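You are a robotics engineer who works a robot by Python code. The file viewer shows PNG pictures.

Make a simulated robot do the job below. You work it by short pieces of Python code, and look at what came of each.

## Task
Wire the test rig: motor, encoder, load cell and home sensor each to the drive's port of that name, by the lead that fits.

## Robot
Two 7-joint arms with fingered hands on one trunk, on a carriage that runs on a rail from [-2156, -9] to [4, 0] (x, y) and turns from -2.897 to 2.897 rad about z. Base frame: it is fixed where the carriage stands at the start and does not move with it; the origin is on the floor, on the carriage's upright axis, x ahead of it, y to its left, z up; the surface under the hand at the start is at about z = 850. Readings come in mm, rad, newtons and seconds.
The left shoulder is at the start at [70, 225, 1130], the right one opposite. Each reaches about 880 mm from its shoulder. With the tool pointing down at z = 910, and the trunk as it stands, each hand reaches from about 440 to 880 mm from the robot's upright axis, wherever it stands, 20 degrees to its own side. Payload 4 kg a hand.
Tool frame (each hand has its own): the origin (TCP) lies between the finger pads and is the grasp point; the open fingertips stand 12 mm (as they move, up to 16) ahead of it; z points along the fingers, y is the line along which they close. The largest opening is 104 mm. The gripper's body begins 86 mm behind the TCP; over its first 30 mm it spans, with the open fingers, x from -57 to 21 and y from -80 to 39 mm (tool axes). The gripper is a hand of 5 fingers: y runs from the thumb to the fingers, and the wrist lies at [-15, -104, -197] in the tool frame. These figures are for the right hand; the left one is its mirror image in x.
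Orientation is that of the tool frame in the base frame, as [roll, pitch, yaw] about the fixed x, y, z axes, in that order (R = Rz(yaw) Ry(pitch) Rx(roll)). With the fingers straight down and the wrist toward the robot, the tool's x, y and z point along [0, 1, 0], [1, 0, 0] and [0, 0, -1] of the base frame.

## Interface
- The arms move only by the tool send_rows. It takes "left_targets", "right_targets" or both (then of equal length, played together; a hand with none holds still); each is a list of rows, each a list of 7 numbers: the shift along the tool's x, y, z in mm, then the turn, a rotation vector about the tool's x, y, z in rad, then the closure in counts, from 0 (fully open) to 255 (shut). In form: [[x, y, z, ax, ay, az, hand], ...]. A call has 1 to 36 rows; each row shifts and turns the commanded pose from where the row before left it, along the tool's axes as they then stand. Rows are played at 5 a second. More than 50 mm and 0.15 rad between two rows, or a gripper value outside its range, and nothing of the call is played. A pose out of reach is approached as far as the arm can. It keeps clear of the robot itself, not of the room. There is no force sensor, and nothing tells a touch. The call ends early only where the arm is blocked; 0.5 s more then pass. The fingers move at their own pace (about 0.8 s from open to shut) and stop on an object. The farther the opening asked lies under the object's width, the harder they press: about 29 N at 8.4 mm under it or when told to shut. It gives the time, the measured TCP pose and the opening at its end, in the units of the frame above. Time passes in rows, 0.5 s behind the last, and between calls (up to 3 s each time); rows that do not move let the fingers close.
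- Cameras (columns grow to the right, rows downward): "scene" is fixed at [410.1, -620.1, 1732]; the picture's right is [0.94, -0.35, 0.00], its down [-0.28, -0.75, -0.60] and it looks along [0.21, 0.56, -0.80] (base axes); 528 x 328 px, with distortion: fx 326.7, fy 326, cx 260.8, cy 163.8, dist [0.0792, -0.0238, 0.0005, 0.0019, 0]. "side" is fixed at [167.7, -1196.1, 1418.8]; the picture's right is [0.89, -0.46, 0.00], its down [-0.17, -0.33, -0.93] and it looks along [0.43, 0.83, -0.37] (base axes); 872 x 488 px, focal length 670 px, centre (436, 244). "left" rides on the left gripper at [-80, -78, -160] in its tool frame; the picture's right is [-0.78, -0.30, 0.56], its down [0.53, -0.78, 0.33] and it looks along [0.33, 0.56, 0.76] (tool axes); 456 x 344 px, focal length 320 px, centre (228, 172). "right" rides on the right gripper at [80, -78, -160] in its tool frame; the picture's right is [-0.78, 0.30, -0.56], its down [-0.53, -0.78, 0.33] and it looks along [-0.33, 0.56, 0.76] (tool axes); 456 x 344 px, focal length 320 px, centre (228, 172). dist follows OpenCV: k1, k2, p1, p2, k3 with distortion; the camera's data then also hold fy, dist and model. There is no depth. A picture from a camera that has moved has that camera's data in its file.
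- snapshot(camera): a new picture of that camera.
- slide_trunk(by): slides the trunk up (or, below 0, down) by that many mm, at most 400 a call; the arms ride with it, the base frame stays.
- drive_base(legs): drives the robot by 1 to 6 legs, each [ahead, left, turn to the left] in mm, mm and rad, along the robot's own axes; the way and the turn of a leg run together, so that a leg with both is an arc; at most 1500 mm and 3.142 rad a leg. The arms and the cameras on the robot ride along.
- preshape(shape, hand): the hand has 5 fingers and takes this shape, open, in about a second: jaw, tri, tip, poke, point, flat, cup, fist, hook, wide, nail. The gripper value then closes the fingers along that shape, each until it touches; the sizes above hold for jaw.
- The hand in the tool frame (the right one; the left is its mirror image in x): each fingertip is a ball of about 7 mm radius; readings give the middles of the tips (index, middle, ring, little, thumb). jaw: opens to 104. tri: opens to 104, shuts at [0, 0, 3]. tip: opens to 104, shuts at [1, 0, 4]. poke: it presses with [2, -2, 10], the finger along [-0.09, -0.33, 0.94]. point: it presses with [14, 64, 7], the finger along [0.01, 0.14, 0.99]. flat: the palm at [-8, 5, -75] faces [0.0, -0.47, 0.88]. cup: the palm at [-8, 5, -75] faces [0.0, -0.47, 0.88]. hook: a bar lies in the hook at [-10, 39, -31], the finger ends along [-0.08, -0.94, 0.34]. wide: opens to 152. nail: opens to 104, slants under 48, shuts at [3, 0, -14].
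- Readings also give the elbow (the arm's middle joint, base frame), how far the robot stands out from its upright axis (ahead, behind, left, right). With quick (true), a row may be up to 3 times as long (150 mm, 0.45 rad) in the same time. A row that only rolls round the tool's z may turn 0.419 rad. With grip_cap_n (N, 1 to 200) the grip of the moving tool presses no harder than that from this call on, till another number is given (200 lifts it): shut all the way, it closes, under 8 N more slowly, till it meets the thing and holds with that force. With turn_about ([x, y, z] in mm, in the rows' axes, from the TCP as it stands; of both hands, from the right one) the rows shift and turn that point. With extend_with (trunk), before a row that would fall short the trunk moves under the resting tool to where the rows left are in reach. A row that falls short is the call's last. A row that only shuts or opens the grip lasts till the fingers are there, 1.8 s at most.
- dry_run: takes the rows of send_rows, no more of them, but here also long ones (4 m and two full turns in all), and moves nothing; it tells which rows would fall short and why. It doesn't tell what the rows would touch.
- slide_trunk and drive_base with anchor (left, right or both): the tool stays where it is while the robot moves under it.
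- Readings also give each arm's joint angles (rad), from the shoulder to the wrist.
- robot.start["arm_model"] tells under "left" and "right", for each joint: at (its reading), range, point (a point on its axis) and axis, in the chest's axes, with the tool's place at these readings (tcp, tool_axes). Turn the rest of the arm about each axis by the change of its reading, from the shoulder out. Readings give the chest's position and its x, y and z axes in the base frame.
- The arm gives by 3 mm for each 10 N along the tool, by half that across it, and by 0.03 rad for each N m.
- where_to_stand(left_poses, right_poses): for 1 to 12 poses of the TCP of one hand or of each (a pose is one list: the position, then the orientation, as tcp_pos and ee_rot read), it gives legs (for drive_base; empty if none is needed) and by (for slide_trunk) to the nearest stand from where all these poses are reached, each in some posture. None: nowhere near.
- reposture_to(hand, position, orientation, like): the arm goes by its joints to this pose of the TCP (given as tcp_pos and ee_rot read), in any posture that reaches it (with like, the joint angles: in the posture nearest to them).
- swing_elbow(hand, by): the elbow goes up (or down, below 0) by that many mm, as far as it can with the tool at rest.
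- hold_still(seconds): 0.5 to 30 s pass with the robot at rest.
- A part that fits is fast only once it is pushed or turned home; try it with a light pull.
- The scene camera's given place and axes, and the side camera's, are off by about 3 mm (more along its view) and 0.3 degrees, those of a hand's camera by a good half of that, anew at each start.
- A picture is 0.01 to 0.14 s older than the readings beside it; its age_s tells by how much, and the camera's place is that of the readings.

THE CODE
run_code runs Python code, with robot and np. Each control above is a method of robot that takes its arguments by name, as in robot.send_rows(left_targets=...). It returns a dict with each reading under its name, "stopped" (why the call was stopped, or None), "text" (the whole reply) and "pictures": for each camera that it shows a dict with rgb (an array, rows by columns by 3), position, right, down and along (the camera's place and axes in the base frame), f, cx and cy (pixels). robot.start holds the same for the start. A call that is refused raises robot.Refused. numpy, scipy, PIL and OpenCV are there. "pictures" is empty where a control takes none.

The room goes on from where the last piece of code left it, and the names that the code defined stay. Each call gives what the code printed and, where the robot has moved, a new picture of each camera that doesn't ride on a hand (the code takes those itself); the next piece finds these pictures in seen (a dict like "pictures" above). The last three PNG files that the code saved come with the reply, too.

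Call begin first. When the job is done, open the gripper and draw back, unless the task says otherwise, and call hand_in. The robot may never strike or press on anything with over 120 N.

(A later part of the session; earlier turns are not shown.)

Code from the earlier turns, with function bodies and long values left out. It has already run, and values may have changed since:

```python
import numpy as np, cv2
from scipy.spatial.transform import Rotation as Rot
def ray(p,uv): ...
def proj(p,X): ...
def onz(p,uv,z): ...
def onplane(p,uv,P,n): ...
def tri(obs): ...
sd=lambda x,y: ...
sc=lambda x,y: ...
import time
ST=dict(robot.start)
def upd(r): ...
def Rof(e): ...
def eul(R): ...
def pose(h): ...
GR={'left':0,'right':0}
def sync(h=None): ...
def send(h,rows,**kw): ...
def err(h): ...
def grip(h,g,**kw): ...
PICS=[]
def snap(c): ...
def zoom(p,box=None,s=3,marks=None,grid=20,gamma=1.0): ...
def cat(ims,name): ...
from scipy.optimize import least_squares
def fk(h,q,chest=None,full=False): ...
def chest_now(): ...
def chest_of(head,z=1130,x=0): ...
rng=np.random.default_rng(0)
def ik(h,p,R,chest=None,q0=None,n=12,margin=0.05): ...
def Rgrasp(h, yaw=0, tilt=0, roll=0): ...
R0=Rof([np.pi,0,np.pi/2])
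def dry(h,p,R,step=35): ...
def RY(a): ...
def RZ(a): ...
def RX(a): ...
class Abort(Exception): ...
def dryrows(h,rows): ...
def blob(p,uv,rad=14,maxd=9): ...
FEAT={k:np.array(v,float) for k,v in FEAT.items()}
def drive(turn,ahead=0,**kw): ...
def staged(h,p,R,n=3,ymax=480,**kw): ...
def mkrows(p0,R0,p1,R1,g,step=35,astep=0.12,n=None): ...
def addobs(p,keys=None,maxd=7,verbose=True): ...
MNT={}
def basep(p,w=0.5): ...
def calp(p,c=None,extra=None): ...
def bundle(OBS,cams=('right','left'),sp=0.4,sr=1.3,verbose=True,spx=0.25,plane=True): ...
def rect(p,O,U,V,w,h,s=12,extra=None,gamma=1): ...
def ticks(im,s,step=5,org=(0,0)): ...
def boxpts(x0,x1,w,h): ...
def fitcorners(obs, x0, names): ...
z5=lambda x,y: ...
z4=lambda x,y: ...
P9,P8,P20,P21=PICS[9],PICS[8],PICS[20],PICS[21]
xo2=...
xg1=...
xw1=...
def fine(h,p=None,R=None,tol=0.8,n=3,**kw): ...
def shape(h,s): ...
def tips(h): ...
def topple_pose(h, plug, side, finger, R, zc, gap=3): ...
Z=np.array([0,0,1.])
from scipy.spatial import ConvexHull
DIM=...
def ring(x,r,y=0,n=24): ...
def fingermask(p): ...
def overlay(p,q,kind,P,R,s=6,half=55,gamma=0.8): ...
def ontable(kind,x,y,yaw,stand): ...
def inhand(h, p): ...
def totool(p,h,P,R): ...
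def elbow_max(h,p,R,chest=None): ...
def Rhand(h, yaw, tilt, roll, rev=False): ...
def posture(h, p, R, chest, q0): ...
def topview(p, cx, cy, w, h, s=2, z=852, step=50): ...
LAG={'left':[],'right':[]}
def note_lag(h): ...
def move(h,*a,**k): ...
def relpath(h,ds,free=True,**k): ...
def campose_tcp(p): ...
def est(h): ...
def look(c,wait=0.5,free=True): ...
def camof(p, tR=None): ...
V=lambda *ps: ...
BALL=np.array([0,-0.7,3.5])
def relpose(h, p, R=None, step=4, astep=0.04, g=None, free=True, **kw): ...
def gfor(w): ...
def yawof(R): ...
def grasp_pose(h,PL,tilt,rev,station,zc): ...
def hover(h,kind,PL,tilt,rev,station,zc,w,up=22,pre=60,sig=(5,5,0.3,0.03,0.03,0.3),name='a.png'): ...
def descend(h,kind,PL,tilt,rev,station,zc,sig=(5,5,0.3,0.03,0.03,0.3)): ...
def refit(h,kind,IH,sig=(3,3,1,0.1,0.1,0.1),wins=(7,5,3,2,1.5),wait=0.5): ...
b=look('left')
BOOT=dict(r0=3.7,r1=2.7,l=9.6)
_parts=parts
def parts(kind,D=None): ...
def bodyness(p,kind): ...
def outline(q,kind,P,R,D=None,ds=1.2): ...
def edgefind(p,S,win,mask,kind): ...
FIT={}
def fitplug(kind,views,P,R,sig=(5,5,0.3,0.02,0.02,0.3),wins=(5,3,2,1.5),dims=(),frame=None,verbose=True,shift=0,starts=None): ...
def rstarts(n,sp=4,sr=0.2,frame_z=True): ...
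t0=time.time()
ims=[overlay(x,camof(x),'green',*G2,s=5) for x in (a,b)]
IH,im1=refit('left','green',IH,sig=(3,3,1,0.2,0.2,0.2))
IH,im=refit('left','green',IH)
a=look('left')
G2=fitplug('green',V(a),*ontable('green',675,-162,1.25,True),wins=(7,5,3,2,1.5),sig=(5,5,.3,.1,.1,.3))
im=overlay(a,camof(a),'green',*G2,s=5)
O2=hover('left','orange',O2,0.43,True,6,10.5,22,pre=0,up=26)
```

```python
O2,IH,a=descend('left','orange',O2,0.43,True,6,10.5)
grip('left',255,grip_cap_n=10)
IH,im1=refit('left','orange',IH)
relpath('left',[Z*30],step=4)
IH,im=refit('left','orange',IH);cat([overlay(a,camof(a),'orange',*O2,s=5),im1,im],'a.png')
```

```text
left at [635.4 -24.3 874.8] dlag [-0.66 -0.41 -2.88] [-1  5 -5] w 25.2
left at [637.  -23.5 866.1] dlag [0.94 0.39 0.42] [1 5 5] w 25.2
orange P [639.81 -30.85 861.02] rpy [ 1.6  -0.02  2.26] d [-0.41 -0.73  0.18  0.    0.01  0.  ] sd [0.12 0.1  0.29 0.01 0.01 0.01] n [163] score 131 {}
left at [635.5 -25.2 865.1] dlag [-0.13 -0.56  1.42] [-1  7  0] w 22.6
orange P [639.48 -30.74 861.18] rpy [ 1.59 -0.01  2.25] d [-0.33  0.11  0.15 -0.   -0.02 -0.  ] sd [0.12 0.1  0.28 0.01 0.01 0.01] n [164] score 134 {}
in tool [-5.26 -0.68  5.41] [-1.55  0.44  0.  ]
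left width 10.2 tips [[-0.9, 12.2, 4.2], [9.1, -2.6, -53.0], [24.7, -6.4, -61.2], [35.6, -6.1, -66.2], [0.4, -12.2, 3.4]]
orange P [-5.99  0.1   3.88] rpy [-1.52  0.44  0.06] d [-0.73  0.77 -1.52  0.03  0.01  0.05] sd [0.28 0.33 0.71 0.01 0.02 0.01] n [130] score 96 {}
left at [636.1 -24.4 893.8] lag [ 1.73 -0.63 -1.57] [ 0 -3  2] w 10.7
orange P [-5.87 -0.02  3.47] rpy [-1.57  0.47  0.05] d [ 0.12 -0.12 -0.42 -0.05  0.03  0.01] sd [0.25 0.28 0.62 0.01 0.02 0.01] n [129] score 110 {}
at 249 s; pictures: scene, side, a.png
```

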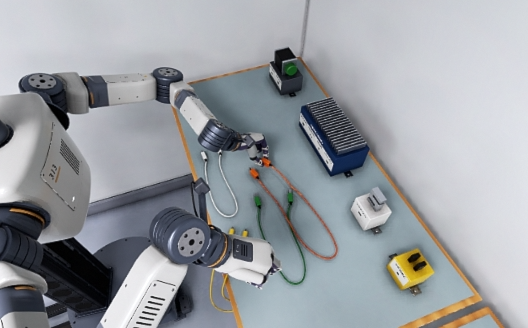

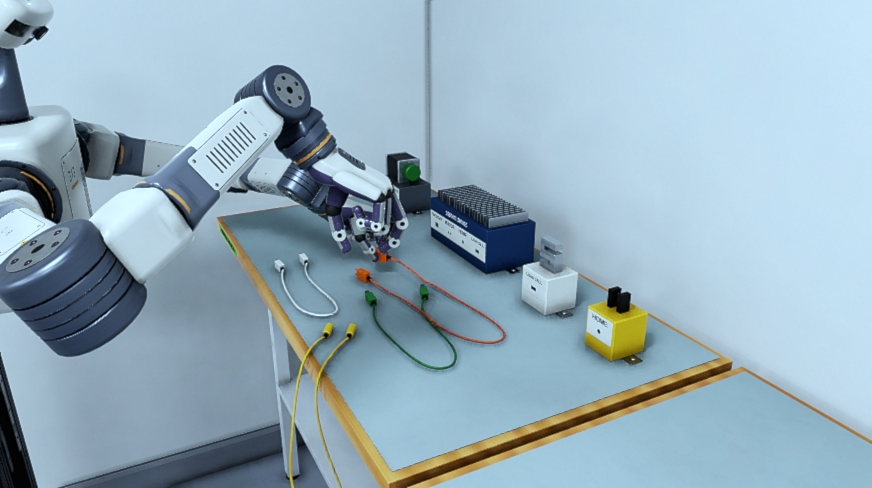

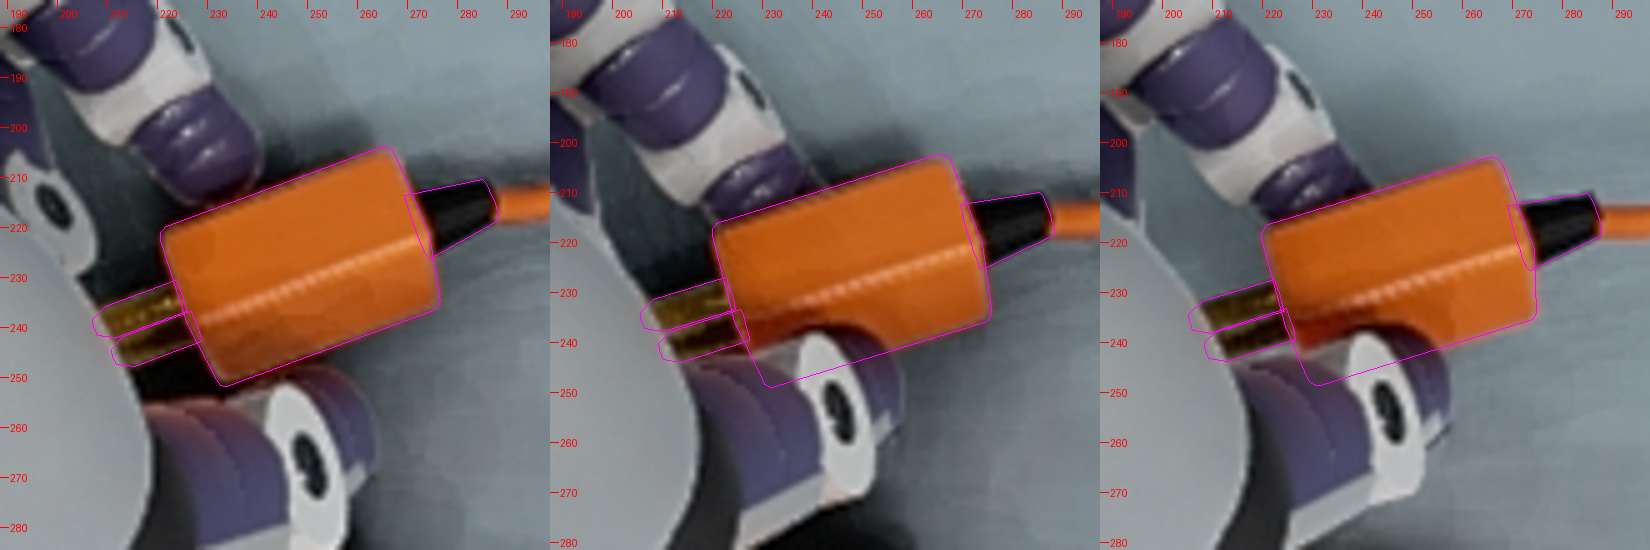

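```python
IHA=IH
move('left',[630,10,950],Rhand('left',1.8,0.43,0.2,True),step=20)
drive(0.25,anchor='left')
H=np.array([600,50,975.])
move('left',H,Rhand('left',1.57,0.43,0.7,True),step=20)
print(ST['right_joint angles'])
TB=0.6
def branches(h,p,R,ch):
    o=posture(h,p,R,ch,np.array(ST[h+'_joint angles']))+posture(h,p,R,ch,None)
    for sgn in (1,-1):
        oo=[x for x in o if np.sign(x[1][5])==sgn and x[2][2]>900]
        for x in sorted(oo,key=lambda x:x[2][2])[::max(1,len(oo)//3)]: print('   ',sgn,x)
for nm,p,R,hd in [('hand',H,Rhand('right',1.57,TB,-0.87),0.1),('mid',np.array([680,40,950.]),Rhand('right',0.8,TB,-0.4),0.3),('ins',np.array([808,25,893.]),Rhand('right',0,TB,0),0.45)]:
    print(nm);branches('right',p,R,chest_of(hd))
IHA,im=refit('left','orange',IHA);im.save('a.png')
```

```text
left at [629.1  12.2 950.4] err [-0.9  2.2  0.4] [-3 -3 -4] w 10.9 elb [399.5, 363.6, 1052.1]
base [-0.3, -0.1, 0.105] chest [-0.0, 0.2, 1126.5] L [629.7, 12.6, 950.3] [361.0, 342.2, 1052.8] R [554.3, -271.3, 1080.6] [263.3, -512.0, 1159.3]
left at [598.4  51.7 976.5] err [-1.6  1.7  1.5] [ 1 -5 -2] w 10.9 elb [369.3, 318.6, 1085.1]
[1.751, 1.199, -1.3, 1.998, -1.859, 1.573, -2.204]
hand
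    1 (0.14, array([ 0.75,  0.59, -1.06,  2.05,  2.72,  0.85, -1.52]), array([ 315.29, -369.94,  923.16]))
    1 (0.16, array([ 0.86,  0.63, -1.19,  2.05,  2.7 ,  0.89, -1.39]), array([ 330.76, -379.75,  949.61]))
    1 (0.18, array([ 1.07,  0.68, -1.44,  2.05,  2.68,  0.97, -1.19]), array([ 355.44, -388.67,  998.97]))
    -1 (0.47, array([ 0.92,  0.65, -1.27,  2.05, -0.45, -0.92,  1.82]), array([ 338.95, -383.72,  964.91]))
    -1 (0.47, array([ 1.6 ,  0.6 , -2.05,  2.05, -0.43, -1.18,  2.42]), array([ 399.27, -364.1 , 1129.4 ]))
mid
    1 (0.07, array([ 1.53,  0.53, -1.75,  1.81, -2.79,  1.76, -0.69]), array([ 468.23, -254.24, 1112.98]))
    1 (0.12, array([ 1.59,  0.52, -1.83,  1.81, -2.74,  1.74, -0.64]), array([ 469.3 , -250.54, 1129.71]))
    -1 (0.27, array([ 0.76,  0.3 , -0.77,  1.81, -0.4 , -1.74,  1.66]), array([ 386.41, -207.71,  902.39]))
    -1 (0.21, array([ 1.36,  0.55, -1.55,  1.81,  0.21, -1.8 ,  2.3 ]), array([ 461.91, -259.42, 1068.1 ]))
ins
    1 (0.05, array([ 1.05,  0.16, -0.53,  0.92,  2.81,  1.84, -0.85]), array([451.79, -80.32, 978.45]))
    1 (0.05, array([ 1.27,  0.34, -1.17,  0.92, -2.81,  1.84, -0.55]), array([ 485.36, -121.88, 1039.38]))
    1 (0.19, array([ 1.33,  0.36, -1.32,  0.92, -2.67,  1.81, -0.49]), array([ 490.19, -125.59, 1056.43]))
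    1 (0.16, array([ 1.76,  0.23, -2.41,  0.92, -1.71,  1.44, -0.22]), array([ 487.12,  -86.85, 1178.22]))
    -1 (0.22, array([ 1.01,  0.06, -0.29,  0.92, -0.59, -1.79,  2.18]), array([434.9 , -54.61, 965.31]))
    -1 (0.15, array([ 1.08,  0.2 , -0.64,  0.92, -0.21, -1.85,  2.35]), array([458.89, -90.45, 986.68]))
    -1 (0.05, array([ 1.08, -0.35,  0.63,  0.92, -1.5 , -1.41,  1.96]), array([378.6 ,  50.32, 991.68]))
    -1 (0.18, array([ 1.55,  0.36, -1.84,  0.92,  0.93, -1.67,  2.82]), array([ 497.49, -121.51, 1117.34]))
orange P [-5.78  0.96  4.25] rpy [-1.57  0.5   0.01] d [ 0.09  0.98  0.78  0.    0.03 -0.05] sd [0.27 0.32 0.68 0.01 0.01 0.01] n [141] score 106 {}
at 256 s; pictures: scene, side, a.png
```

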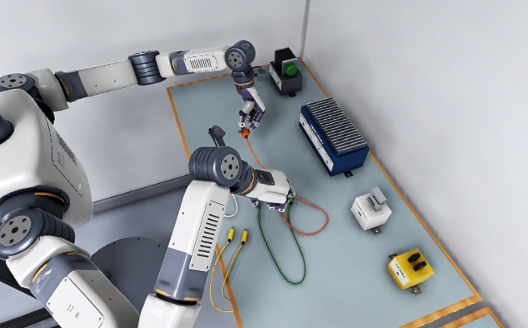

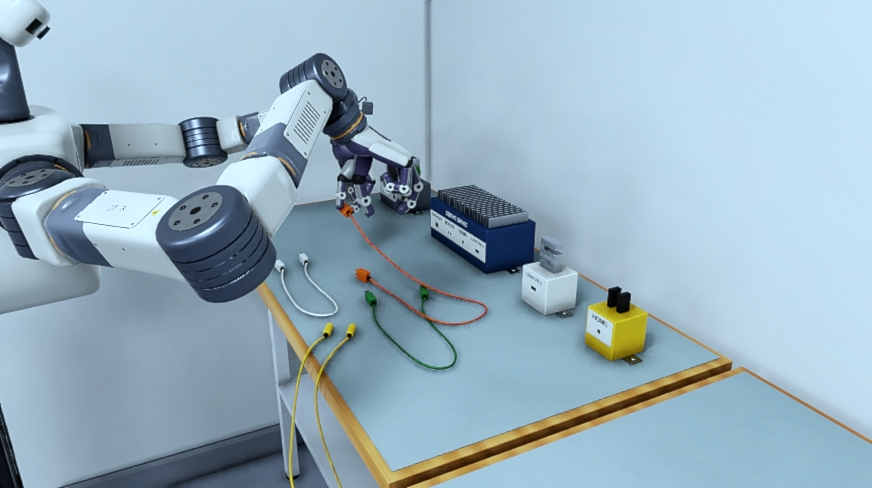

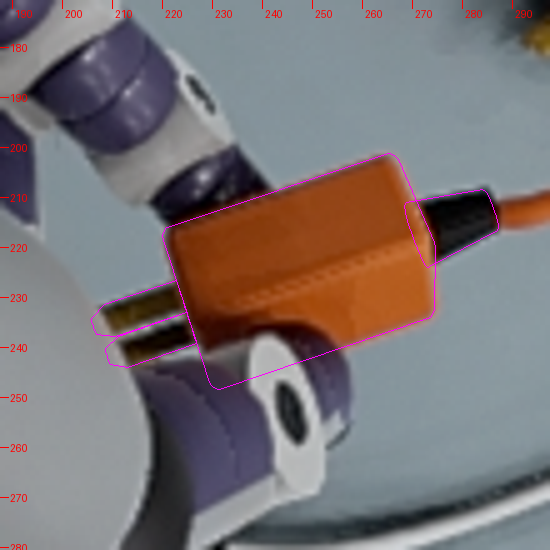

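```python
shape('right','tip');grip('right',gfor(36))
RB=Rhand('right',1.57,TB,-0.87)
pB=np.array([580,-250,1090.])
o=[x for x in posture('right',pB,RB,chest_now(),np.array([1.2,0.65,-1.5,2.05,-0.45,-1.0,2.0])) if x[1][5]<0 and x[2][2]>980];print(o[:3])
r=upd(robot.reposture_to(hand='right',position=list(pB),orientation=list(eul(RB)),like=[float(x) for x in o[0][1]]));sync('right')
print(r['text'])
```

```text
tip 90.9 [[1.2, 57.6, 2.0], [-8.8, -2.6, -45.2], [-24.9, -6.9, -55.8], [-37.0, -8.0, -62.8], [0.2, -58.6, 1.5]]
right width 38.5 tips [[-0.1, 26.5, 4.1], [-8.9, -4.5, -46.9], [-24.7, -7.1, -54.5], [-37.0, -8.1, -61.2], [0.1, -27.4, 3.4]]
[(0.33, array([ 1.22,  1.63, -1.29,  2.18, -0.5 , -0.22,  2.43]), array([ 130.81, -554.46, 1131.96])), (0.33, array([ 1.38,  1.63, -1.45,  2.18, -0.47, -0.22,  2.39]), array([ 130.61, -554.52, 1128.9 ])), (0.33, array([ 0.88,  1.64, -0.97,  2.18, -0.58, -0.23,  2.52]), array([ 131.39, -554.18, 1139.75]))]
t: 264.5
left_tcp_pos: [598.7, 51.6, 976.3]
left_ee_rot: [-2.401, 0.324, 1.855]
left_width: 10.5
left_shape: tip
left_fingertips: [[-0.9, 12.2, 4.2], [9.3, -1.6, -59.4], [24.5, -3.5, -65.1], [36.9, -5.1, -69.6], [-1.5, -11.4, 3.2]]
left_joint angles: [1.405, 0.195, -1.059, 1.047, 1.445, -1.681, 0.965]
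left_elbow: [372.4, 315.7, 1083.1]
right_tcp_pos: [580.1, -250.0, 1090.4]
right_ee_rot: [2.179, -0.375, 2.049]
right_width: 38.5
right_shape: tip
right_fingertips: [[-0.1, 26.5, 4.1], [-8.9, -4.5, -46.9], [-24.7, -7.1, -54.5], [-37.0, -8.1, -61.2], [0.1, -27.4, 3.4]]
right_joint angles: [1.276, 1.627, -1.351, 2.183, -0.518, -0.227, 2.438]
right_elbow: [133.0, -551.7, 1132.4]
trunk travel left (down, up): [-622.0, 318.0]
robot x, y, heading: [-0.3, -0.1, 0.105]
stands out: [695.0, 2376.0, 368.0, 632.0]
chest position: [-0.4, -1.3, 1127.5]
chest axes: [[0.9944, 0.1058, -0.0001], [-0.1058, 0.9944, 0.0], [0.0001, 0.0, 1.0]]
at 264 s; pictures: scene, side
```

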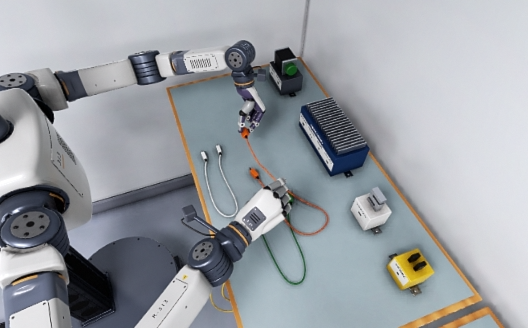

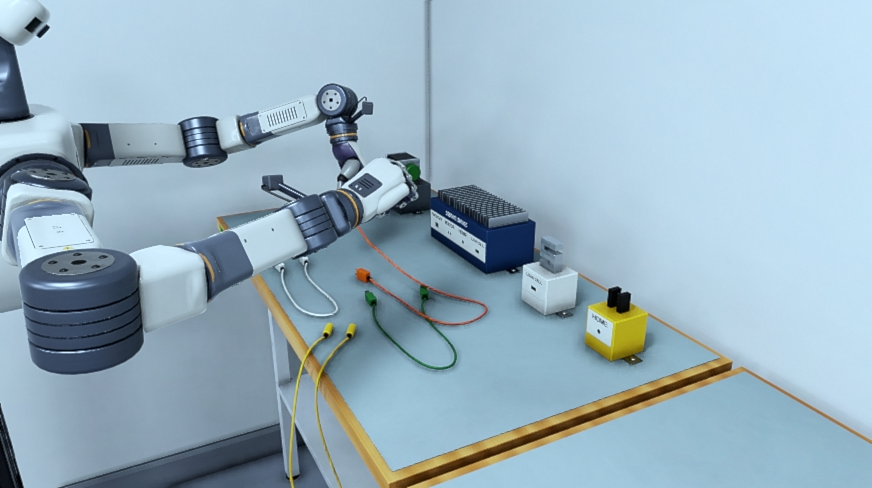

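```python
def world(h,IH,tR=None):
    t,R=tR or est(h);return t+R@IH[0],R@IH[1]
def flatframe(PL,toward):
    P,R=PL
    return (P,R) if R[:,2]@toward>0 else (P,R@RX(np.pi))
def bpose(h,PL,tilt,station,depth=0):
    R=PL[1]@Rgrasp(h,0,tilt);G=PL[0]+station*PL[1][:,0]-depth*PL[1][:,2]
    return G-R@BALL,R
LAG['left']=[];sync('left');note_lag('left');look('left')
PL=flatframe(world('left',IHA),-RB[:,2]);print(PL[0],eul(PL[1]))
p,R=bpose('right',PL,TB,-7);print(p,Rot.from_matrix(R@RB.T).as_rotvec())
move('right',p-R[:,2]*110+Z*20,R)
move('right',p-R[:,2]*45,R,step=15)
a=look('right');b=look('left')
PL2=fitplug('orange',V(b,a),*PL,sig=(2,2,2,0.1,0.1,0.1),shift=3,wins=(7,5,3,2,1.5))
cat([zoom(a,s=2),zoom(b,s=2)],'a.png');cat([overlay(x,camof(x),'orange',*PL2) for x in (a,b)],'b.png')
```

```text
[598.31  44.03 974.83] [-0.88 -0.05  1.52]
[596.08  35.04 976.74] [ 0.05 -0.01 -0.05]
right at [ 522.4  -25.4 1051.6] err [-0.68  1.01  0.13] [-6  0  1] w 38.5 elb [311.0, -459.8, 1033.3]
right at [567.8   6.1 998.2] err [ 1.58 -3.8  -0.93] [ 4 -2  3] w 38.5 elb [331.4, -427.1, 1001.8]
orange P [597.2   44.11 973.18] rpy [-0.87 -0.01  1.54] d [-1.11  0.08 -1.65 -0.04  0.01  0.02  1.5  -1.9 ] sd [0.24 0.09 0.8  0.   0.01 0.  ] n [131, 116] score 163 {}
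at 270 s; pictures: scene, side, a.png, b.png
```

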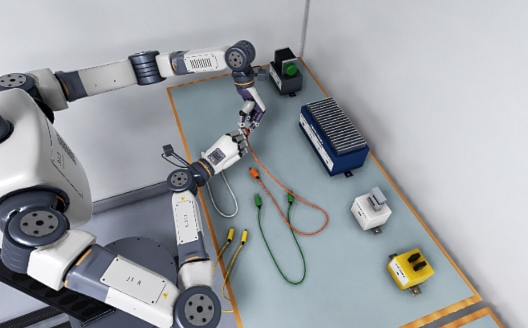

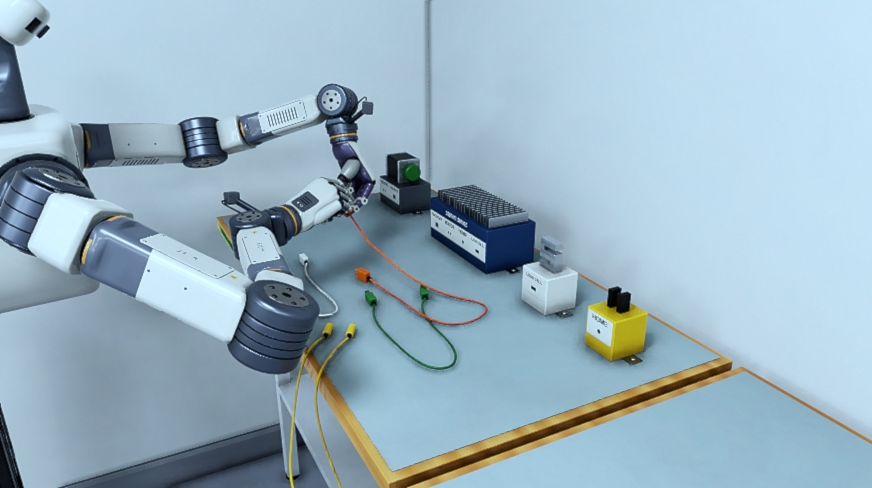

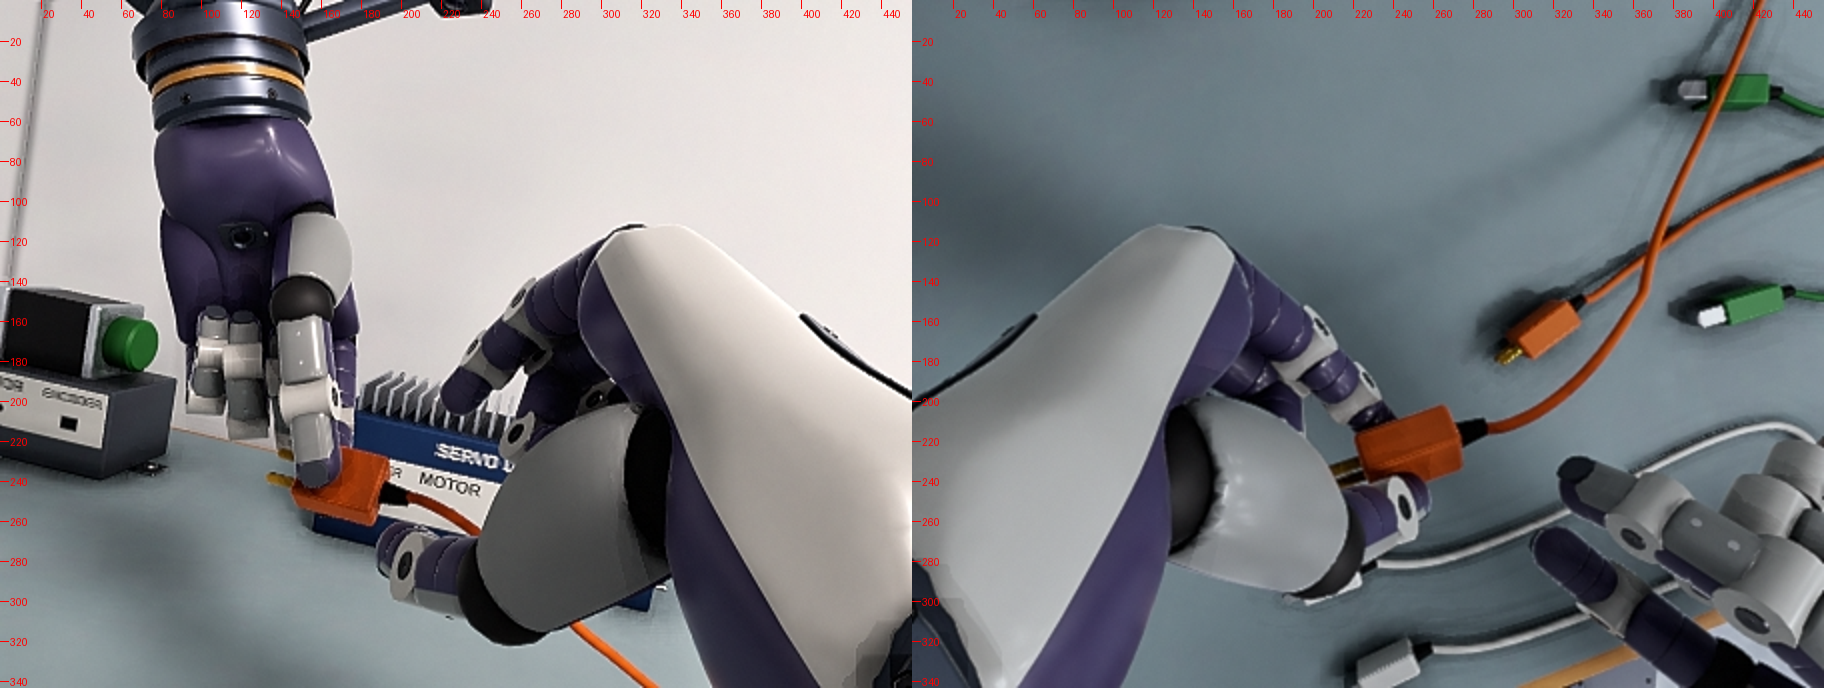

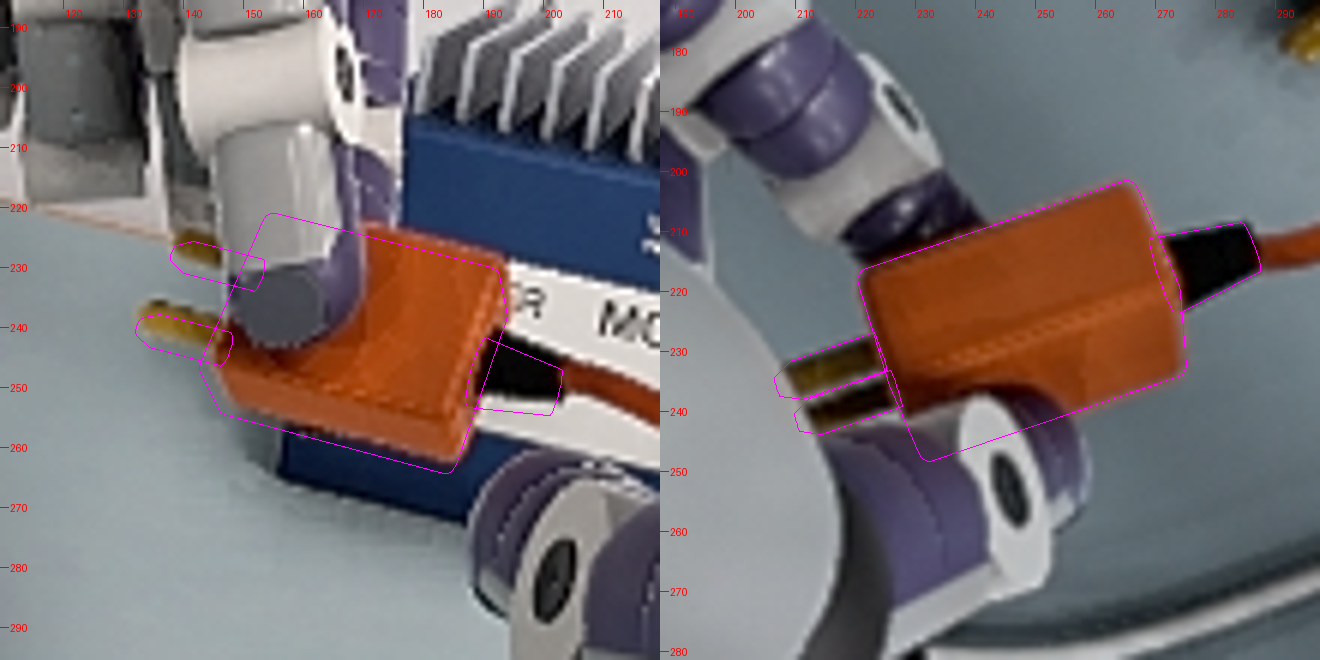

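```python
def both(B,A,kind,PL,wait=0.5,shift=1.5):
    a=look(B,wait);b=look(A,0)
    PL=fitplug(kind,V(a,b),*PL,sig=(2,2,2,0.1,0.1,0.1),shift=shift,wins=(5,3,2,1.5))
    t,R=a['est'];IH=(R.T@(PL[0]-t),R.T@PL[1]);print('ball in plug frame',PL[1].T@(t+R@BALL-PL[0]))
    return PL,IH,a,b
PL,IHB,a,b=both('right','left','orange',PL2)
p,R=bpose('right',PL,TB,-7)
relpose('right',p-R[:,2]*20,R,step=5)
PL,IHB,a,b=both('right','left','orange',PL,0)
p,R=bpose('right',PL,TB,-7)
relpose('right',p-R[:,2]*4,R,step=3)
PL,IHB,a,b=both('right','left','orange',PL,0)
cat([overlay(x,camof(x),'orange',*PL,half=70) for x in (a,b)],'b.png')
```

```text
orange P [597.41  43.37 974.54] rpy [-0.88 -0.01  1.53] d [ 0.21 -0.73  1.37  0.   -0.01 -0.   -1.36  0.5 ] sd [0.68 0.2  0.25 0.   0.01 0.  ] n [117, 129] score 161 {}
ball in plug frame [-36.04   1.08  34.98]
right at [582.4  26.6 985.4] dlag [ 0.18  3.1  -1.88] [-2  8 -5] w 38.5
orange P [596.86  43.03 975.32] rpy [-0.82 -0.01  1.56] d [-0.55 -0.34  0.78  0.    0.06  0.03 -2.35 -0.69] sd [0.61 0.14 0.22 0.   0.01 0.01] n [130, 108] score 145 {}
ball in plug frame [-16.86   2.    15.36]
right at [592.5  33.9 981. ] dlag [-0.2   2.13  1.1 ] [ 2 -1 -1] w 38.5
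orange P [596.46  42.23 974.09] rpy [-0.77 -0.01  1.55] d [-0.41 -0.8  -1.24 -0.01  0.05 -0.01 -3.59  0.29] sd [0.54 0.12 0.21 0.   0.01 0.01] n [142, 94] score 160 {}
ball in plug frame [-7.79 -0.99  4.1 ]
at 274 s; pictures: scene, side, b.png
```

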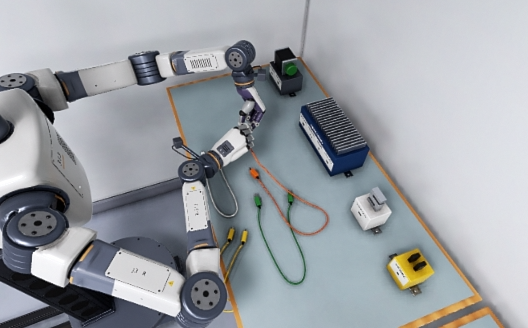

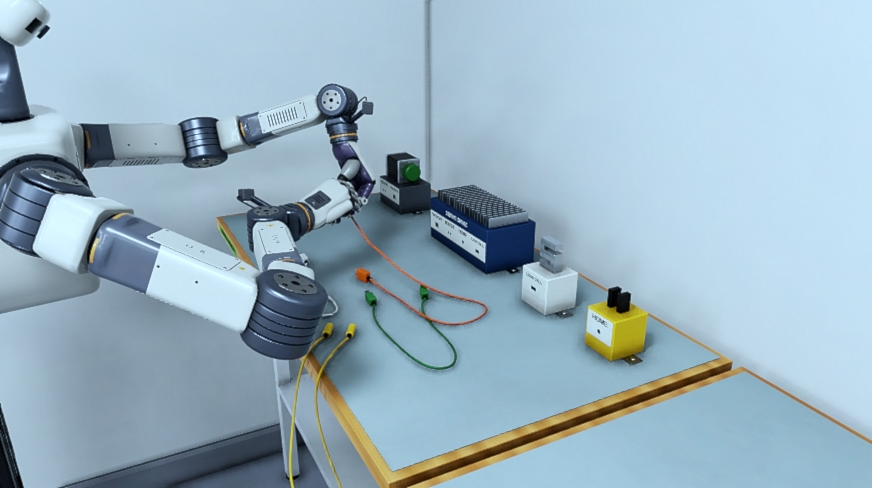

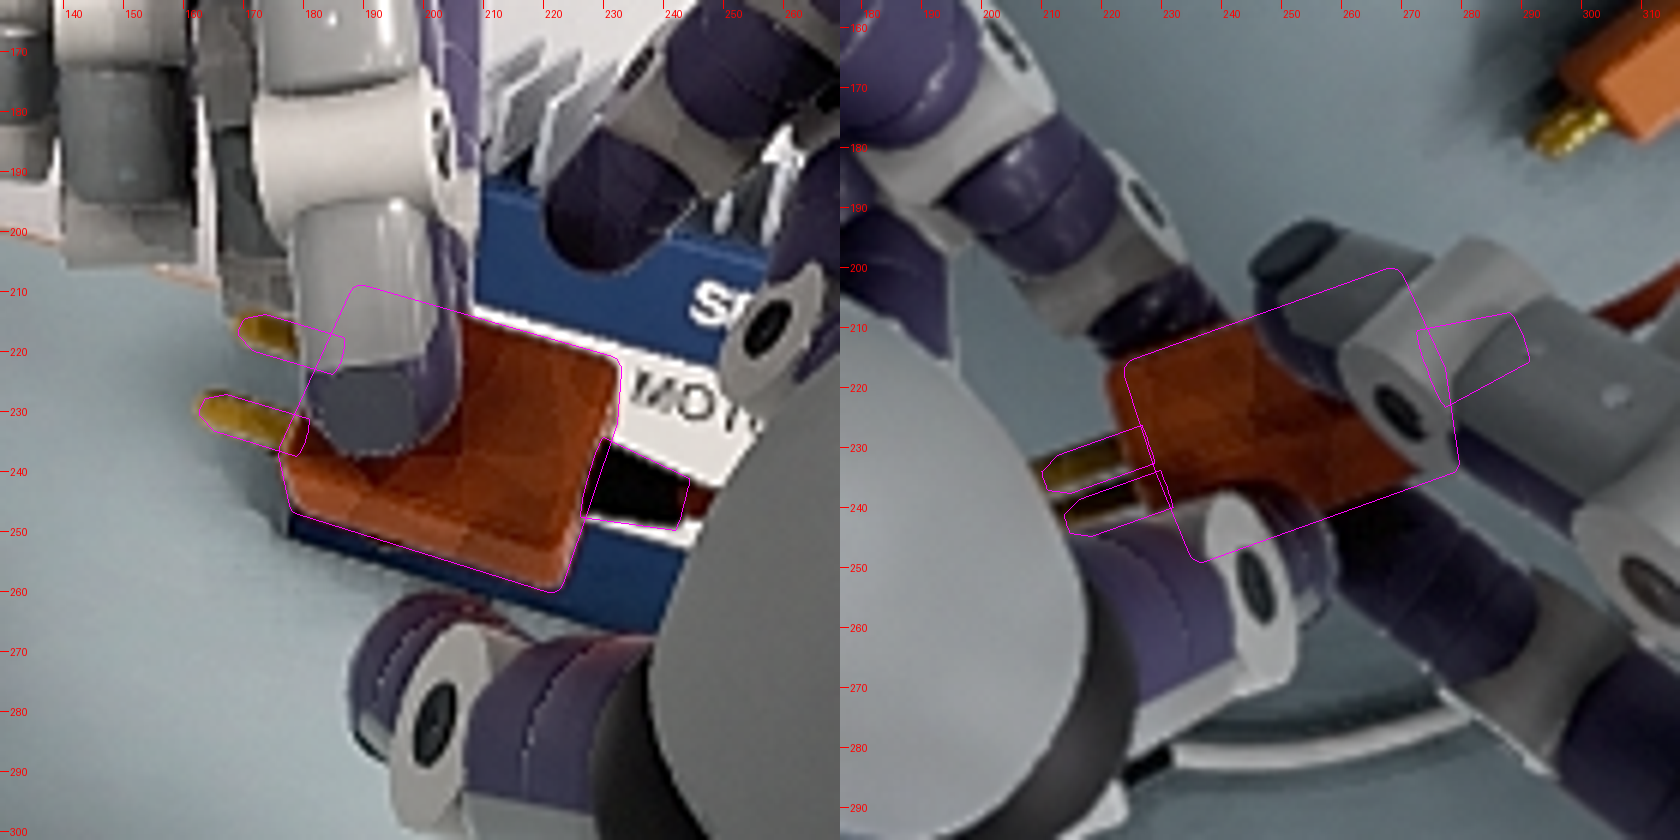

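```python
PL=(PL[0],flatframe(world('left',IHA),-RB[:,2])[1])
p,R=bpose('right',PL,TB,-6.5,0.3)
relpose('right',p,R,step=2,g=gfor(30))
a=look('right');b=look('left',0)
tp=tips('right')[[0,4]]
ims=[zoom(b,(200,160,320,280),s=6,gamma=0.6,marks=[proj(camof(b),x)+FIT['x'][-2:] for x in tp])]
grip('right',255,grip_cap_n=10)
a2=look('right',1.0,free=False);b2=look('left',0,free=False)
ims.append(zoom(b2,(200,160,320,280),s=6,gamma=0.6));cat(ims,'a.png')
cat([zoom(x,(150,170,270,290),s=6,gamma=0.7) for x in (a,a2)],'b.png');print(ST['right_width'],ST['right_fingertips'],ST['left_width'])
```

```text
right at [593.8  34.8 976.4] dlag [-0.69  1.05  0.52] [-3 -1 -1] w 28.6
right width 16.1 tips [[-0.3, 15.3, 3.9], [-9.5, -3.9, -52.8], [-23.7, -7.0, -60.1], [-35.9, -8.2, -66.8], [-0.4, -16.2, 3.0]]
16.1 [[-0.3, 15.3, 3.9], [-7.8, -3.3, -59.2], [-24.8, -5.5, -65.1], [-37.3, -5.3, -70.6], [-0.4, -16.2, 3.0]] 10.2
at 278 s; pictures: scene, side, a.png, b.png
```

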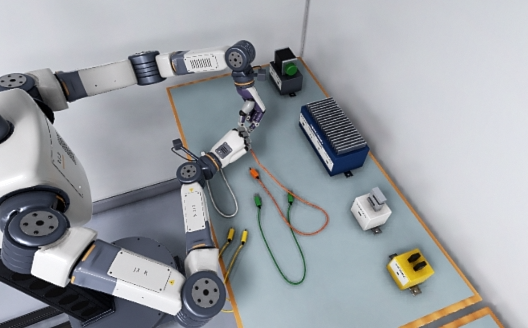

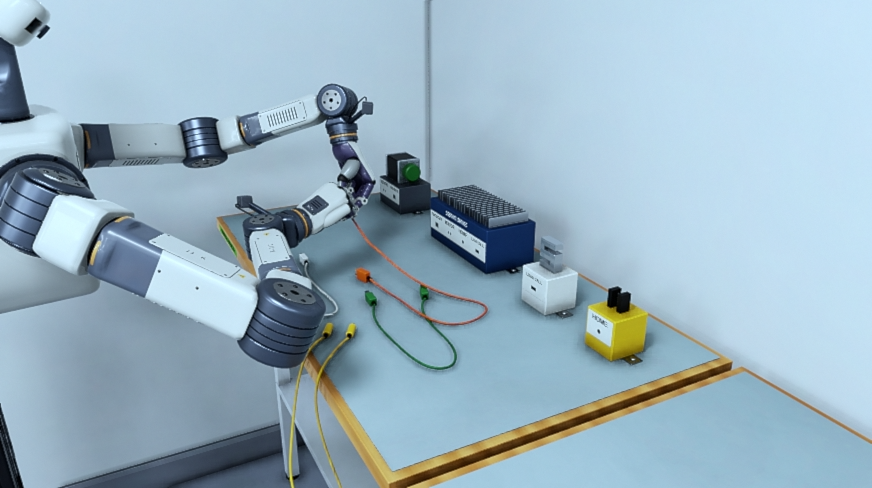

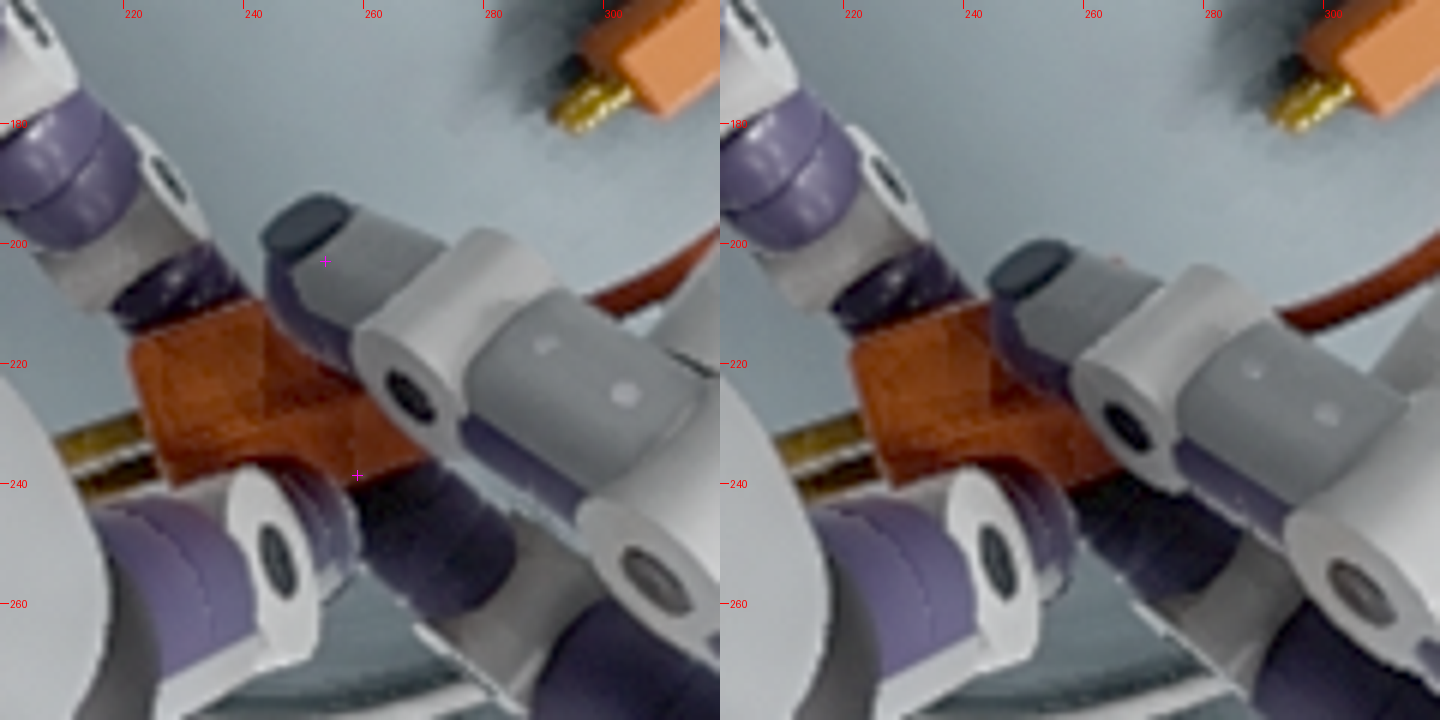

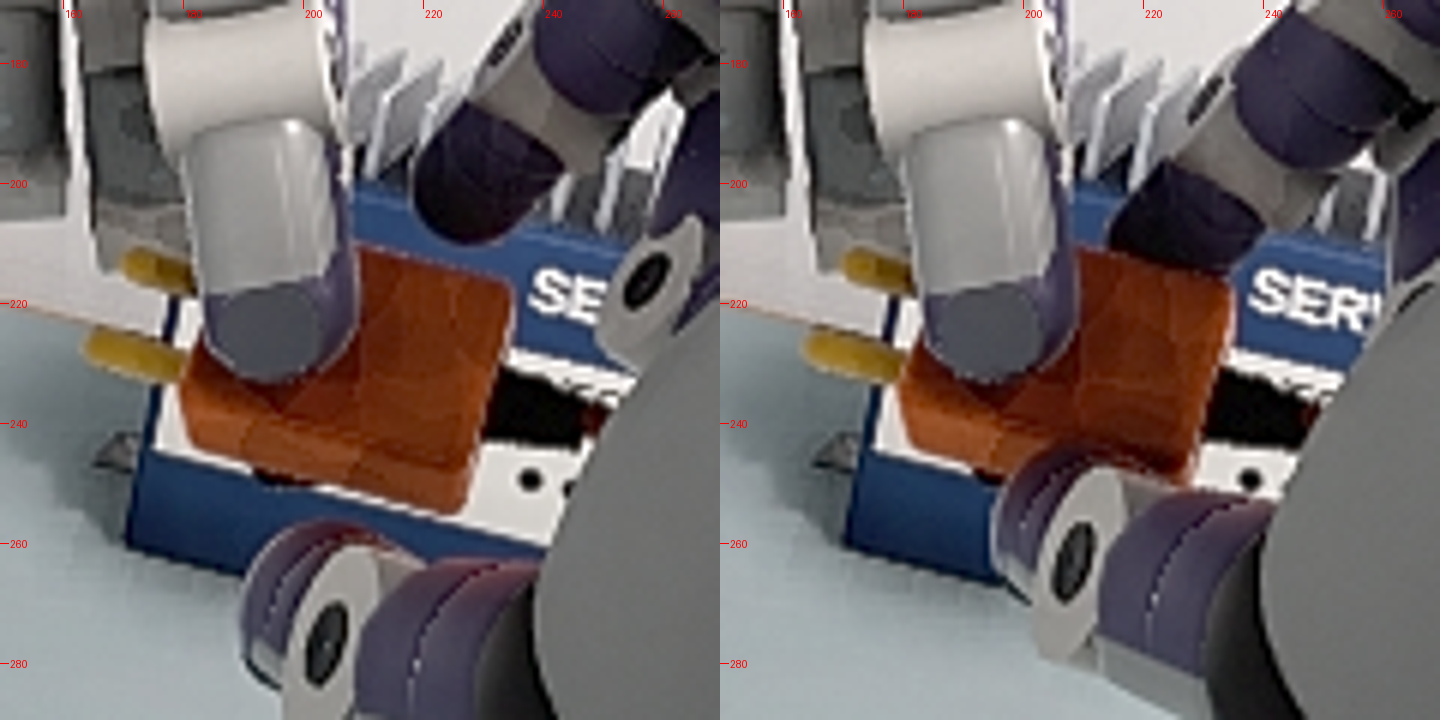

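```python
t,R=est('right');IHB=(R.T@(PL[0]-t),R.T@PL[1])
grip('left',gfor(26))
zl=est('left')[1][:,2]
relpath('left',[-zl*45],step=5)
def stereo(B,A,kind,IH,wait=0.5,shift=2.0,sig=(2,2,2,0.1,0.1,0.1),name=None,**kw):
    a=look(B,wait);b=look(A,0);t,R=a['est']
    qb=camof(b);qb['position']=R.T@(qb['position']-t)
    for k in('right','down','along'): qb[k]=R.T@qb[k]
    qa=inhand(B,a)
    IH=fitplug(kind,[(a,qa),(b,qb)],*IH,sig=sig,shift=shift,wins=(6,4,3,2,1.5),**kw)
    sh=FIT['x'][-2:];qb=dict(qb,cx=qb['cx']+sh[0],cy=qb['cy']+sh[1])
    if name: cat([overlay(a,qa,kind,*IH,s=7),overlay(b,qb,kind,*IH,s=7)],name)
    return IH,a,b
IHB,a,b=stereo('right','left','orange',IHB,name='b.png')
print(ST['right_width'],Rot.from_matrix(Rgrasp('right',0,TB)@IHB[1]).as_rotvec(),IHB[1].T@(BALL-IHB[0]))
```

```text
left width 28.7 tips [[-0.4, 21.2, 3.6], [9.1, -4.0, -47.8], [25.6, -7.4, -56.9], [36.0, -7.3, -62.9], [0.7, -21.9, 3.5]]
left at [ 626.9   69.4 1007.2] lag [ 1.94 -1.04 -0.42] [-11   4   1] w 28.7
orange P [ 5.44 -0.78  6.85] rpy [-3.11 -0.61 -0.02] d [ 0.52 -0.31 -0.14  0.03 -0.01 -0.   -3.11  2.01] sd [0.24 0.24 0.52 0.01 0.01 0.01] n [152, 64] score 167 {}
16.2 [0.02 0.01 0.02] [-6.38  0.02 -0.35]
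at 283 s; pictures: scene, side, b.png
```

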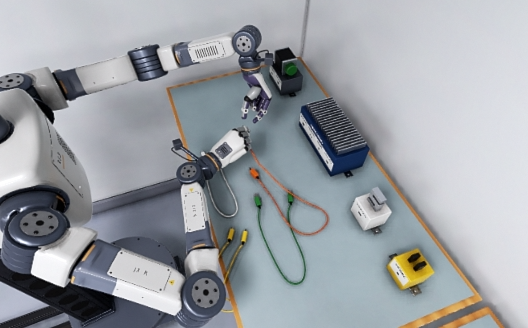

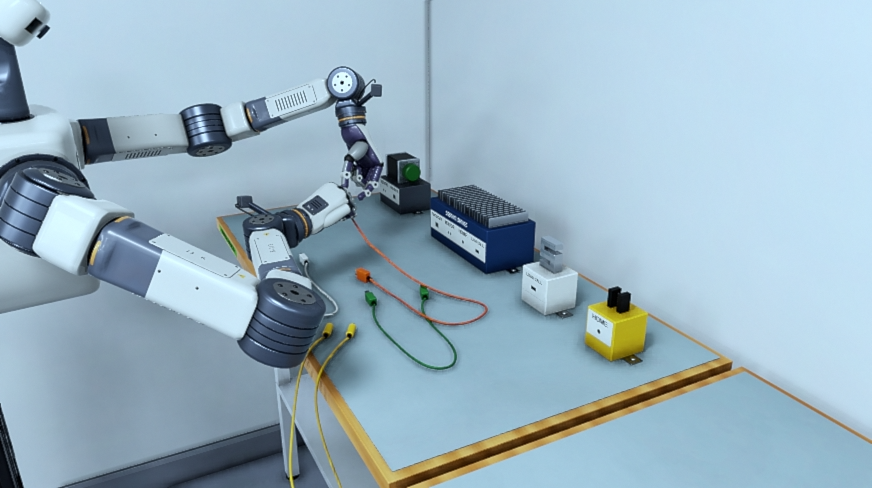

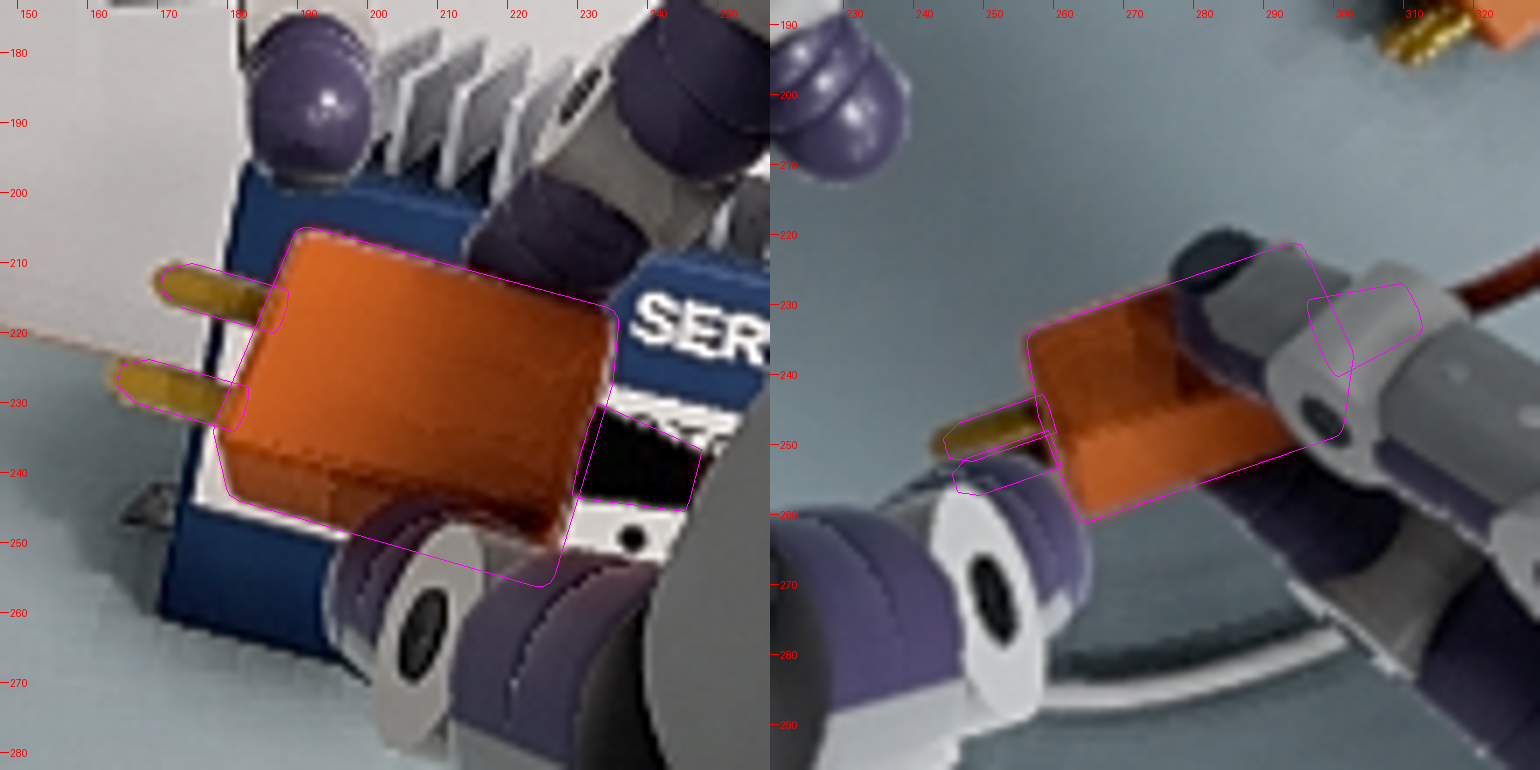

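```python
DIM['orange']['tl']=11.8
HS=np.array([[0,15,3,10],[0,-15,3,10],[0,25,-15,12],[0,-25,-18,12],[0,35,-35,12],[-30,10,-50,32],[-15,20,-85,40],[0,-40,-65,25],[-15,-25,-110,46],[-15,-65,-150,45],[-15,-104,-197,62],[80,-78,-160,35],[40,-80,-165,25]],float)
def spheres(h,p,R,elbow=None):
    S=HS.copy()
    if h=='left': S[:,0]*=-1
    S[:,:3]=p+S[:,:3]@R.T
    if elbow is not None:
        w=S[10,:3];S=np.vstack([S]+[np.r_[w+(np.array(elbow)-w)*t,52 if t<1 else 68] for t in (0.25,0.5,0.75,1)])
    return S
BOXES=[([410,-1500,0],[1010,500,850]),([829,-132,850],[945,120,970]),([829,283,850],[935,425,985]),([829,-335,850],[905,-258,982]),([829,-512,850],[905,-440,950]),([1030,-2000,0],[2000,2000,3000]),([-3000,595,0],[2000,900,3000])]
def envclear(S,boxes=None):
    m=1e9
    for lo,hi in (boxes or BOXES):
        d=np.linalg.norm(np.maximum(np.maximum(np.array(lo)-S[:,:3],S[:,:3]-np.array(hi)),0),axis=1)-S[:,3];m=min(m,d.min())
    return m
def pairclear(A,B): return (np.linalg.norm(A[:,None,:3]-B[None,:,:3],axis=2)-A[:,None,3]-B[None,:,3]).min()
def losclear(c,t,S):
    d=t-c;s=np.clip((S[:,:3]-c)@d/(d@d),0,1);return (np.linalg.norm(c+s[:,None]*d-S[:,:3],axis=1)-S[:,3]).min()
def find_observer(h,target,others,chest,N=40000,maxd=610,gap=45):
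    T,Mm=MNT[h];out=[];sg=1 if h=='left' else -1
    for i in range(N):
        az=rng.uniform(-0.2,1.2)*sg;el=rng.uniform(0.12,0.6);dist=rng.uniform(230,520)
        c=target+dist*np.array([-np.cos(az)*np.cos(el),np.sin(az)*np.cos(el),np.sin(el)])
        R=RZ(rng.uniform(-1.3,0.5)*sg)@RX(rng.uniform(-0.6,0.6))@RY(rng.uniform(-0.9,0.2))@R0
        v=(R@Mm).T@(target-c);uv=np.array([228,172])+320*v[:2]/v[2];uu=uv[0] if h=='left' else 456-uv[0]
        if v[2]<0 or not(35<uv[1]<300 and uu<410 and (uu>300 or (uu>200 and uv[1]<110))): continue
        p=c-R@T;y,dd=elbow_max(h,p,R,chest)
        if dd>maxd or dd<300 or (h=='left' and y>515): continue
        S=spheres(h,p,R)
        if envclear(S)<45: continue
        pc=min(pairclear(S,O) for O in others)
        if pc<gap or losclear(c,target-[3,0,0],others[0])<6: continue
        out.append((dist/np.cos(el)**2/(0.5+0.5*np.cos(az))**0.5,p,R,dist,az,el,uv,pc))
    out.sort(key=lambda o:o[0]);return out
FEAT['d_mot']=(FEAT['d_mot1']+FEAT['d_mot2'])/2;FEAT['m_mot']=(FEAT['m_mot1']+FEAT['m_mot2'])/2
RI=Rgrasp('right',0,TB);ch=chest_of(0.45,1127)
oth=[spheres('right',FEAT['d_mot']+[-dx,0,3],RI,[460,-95,1000]) for dx in (38,24,90)]
o=find_observer('left',FEAT['d_mot'],oth,ch)
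for x in o[:5]:
    print(np.round(x[0]),x[1],eul(x[2]),np.round(x[3:6],2),x[6],round(x[7]),elbow_max('left',x[1],x[2],ch))
print(ST['left_joint angles']);branches('left',o[0][1],o[0][2],ch)
```

```text
[1.494, 0.138, -1.038, 0.834, 1.454, -1.719, 0.84]
Traceback (most recent call last):
  File "code56", line 42, in <module>
    print(ST['left_joint angles']);branches('left',o[0][1],o[0][2],ch)
                                                   ~^^^
IndexError: list index out of range
at 283 s; pictures: none, as the robot has not moved
```

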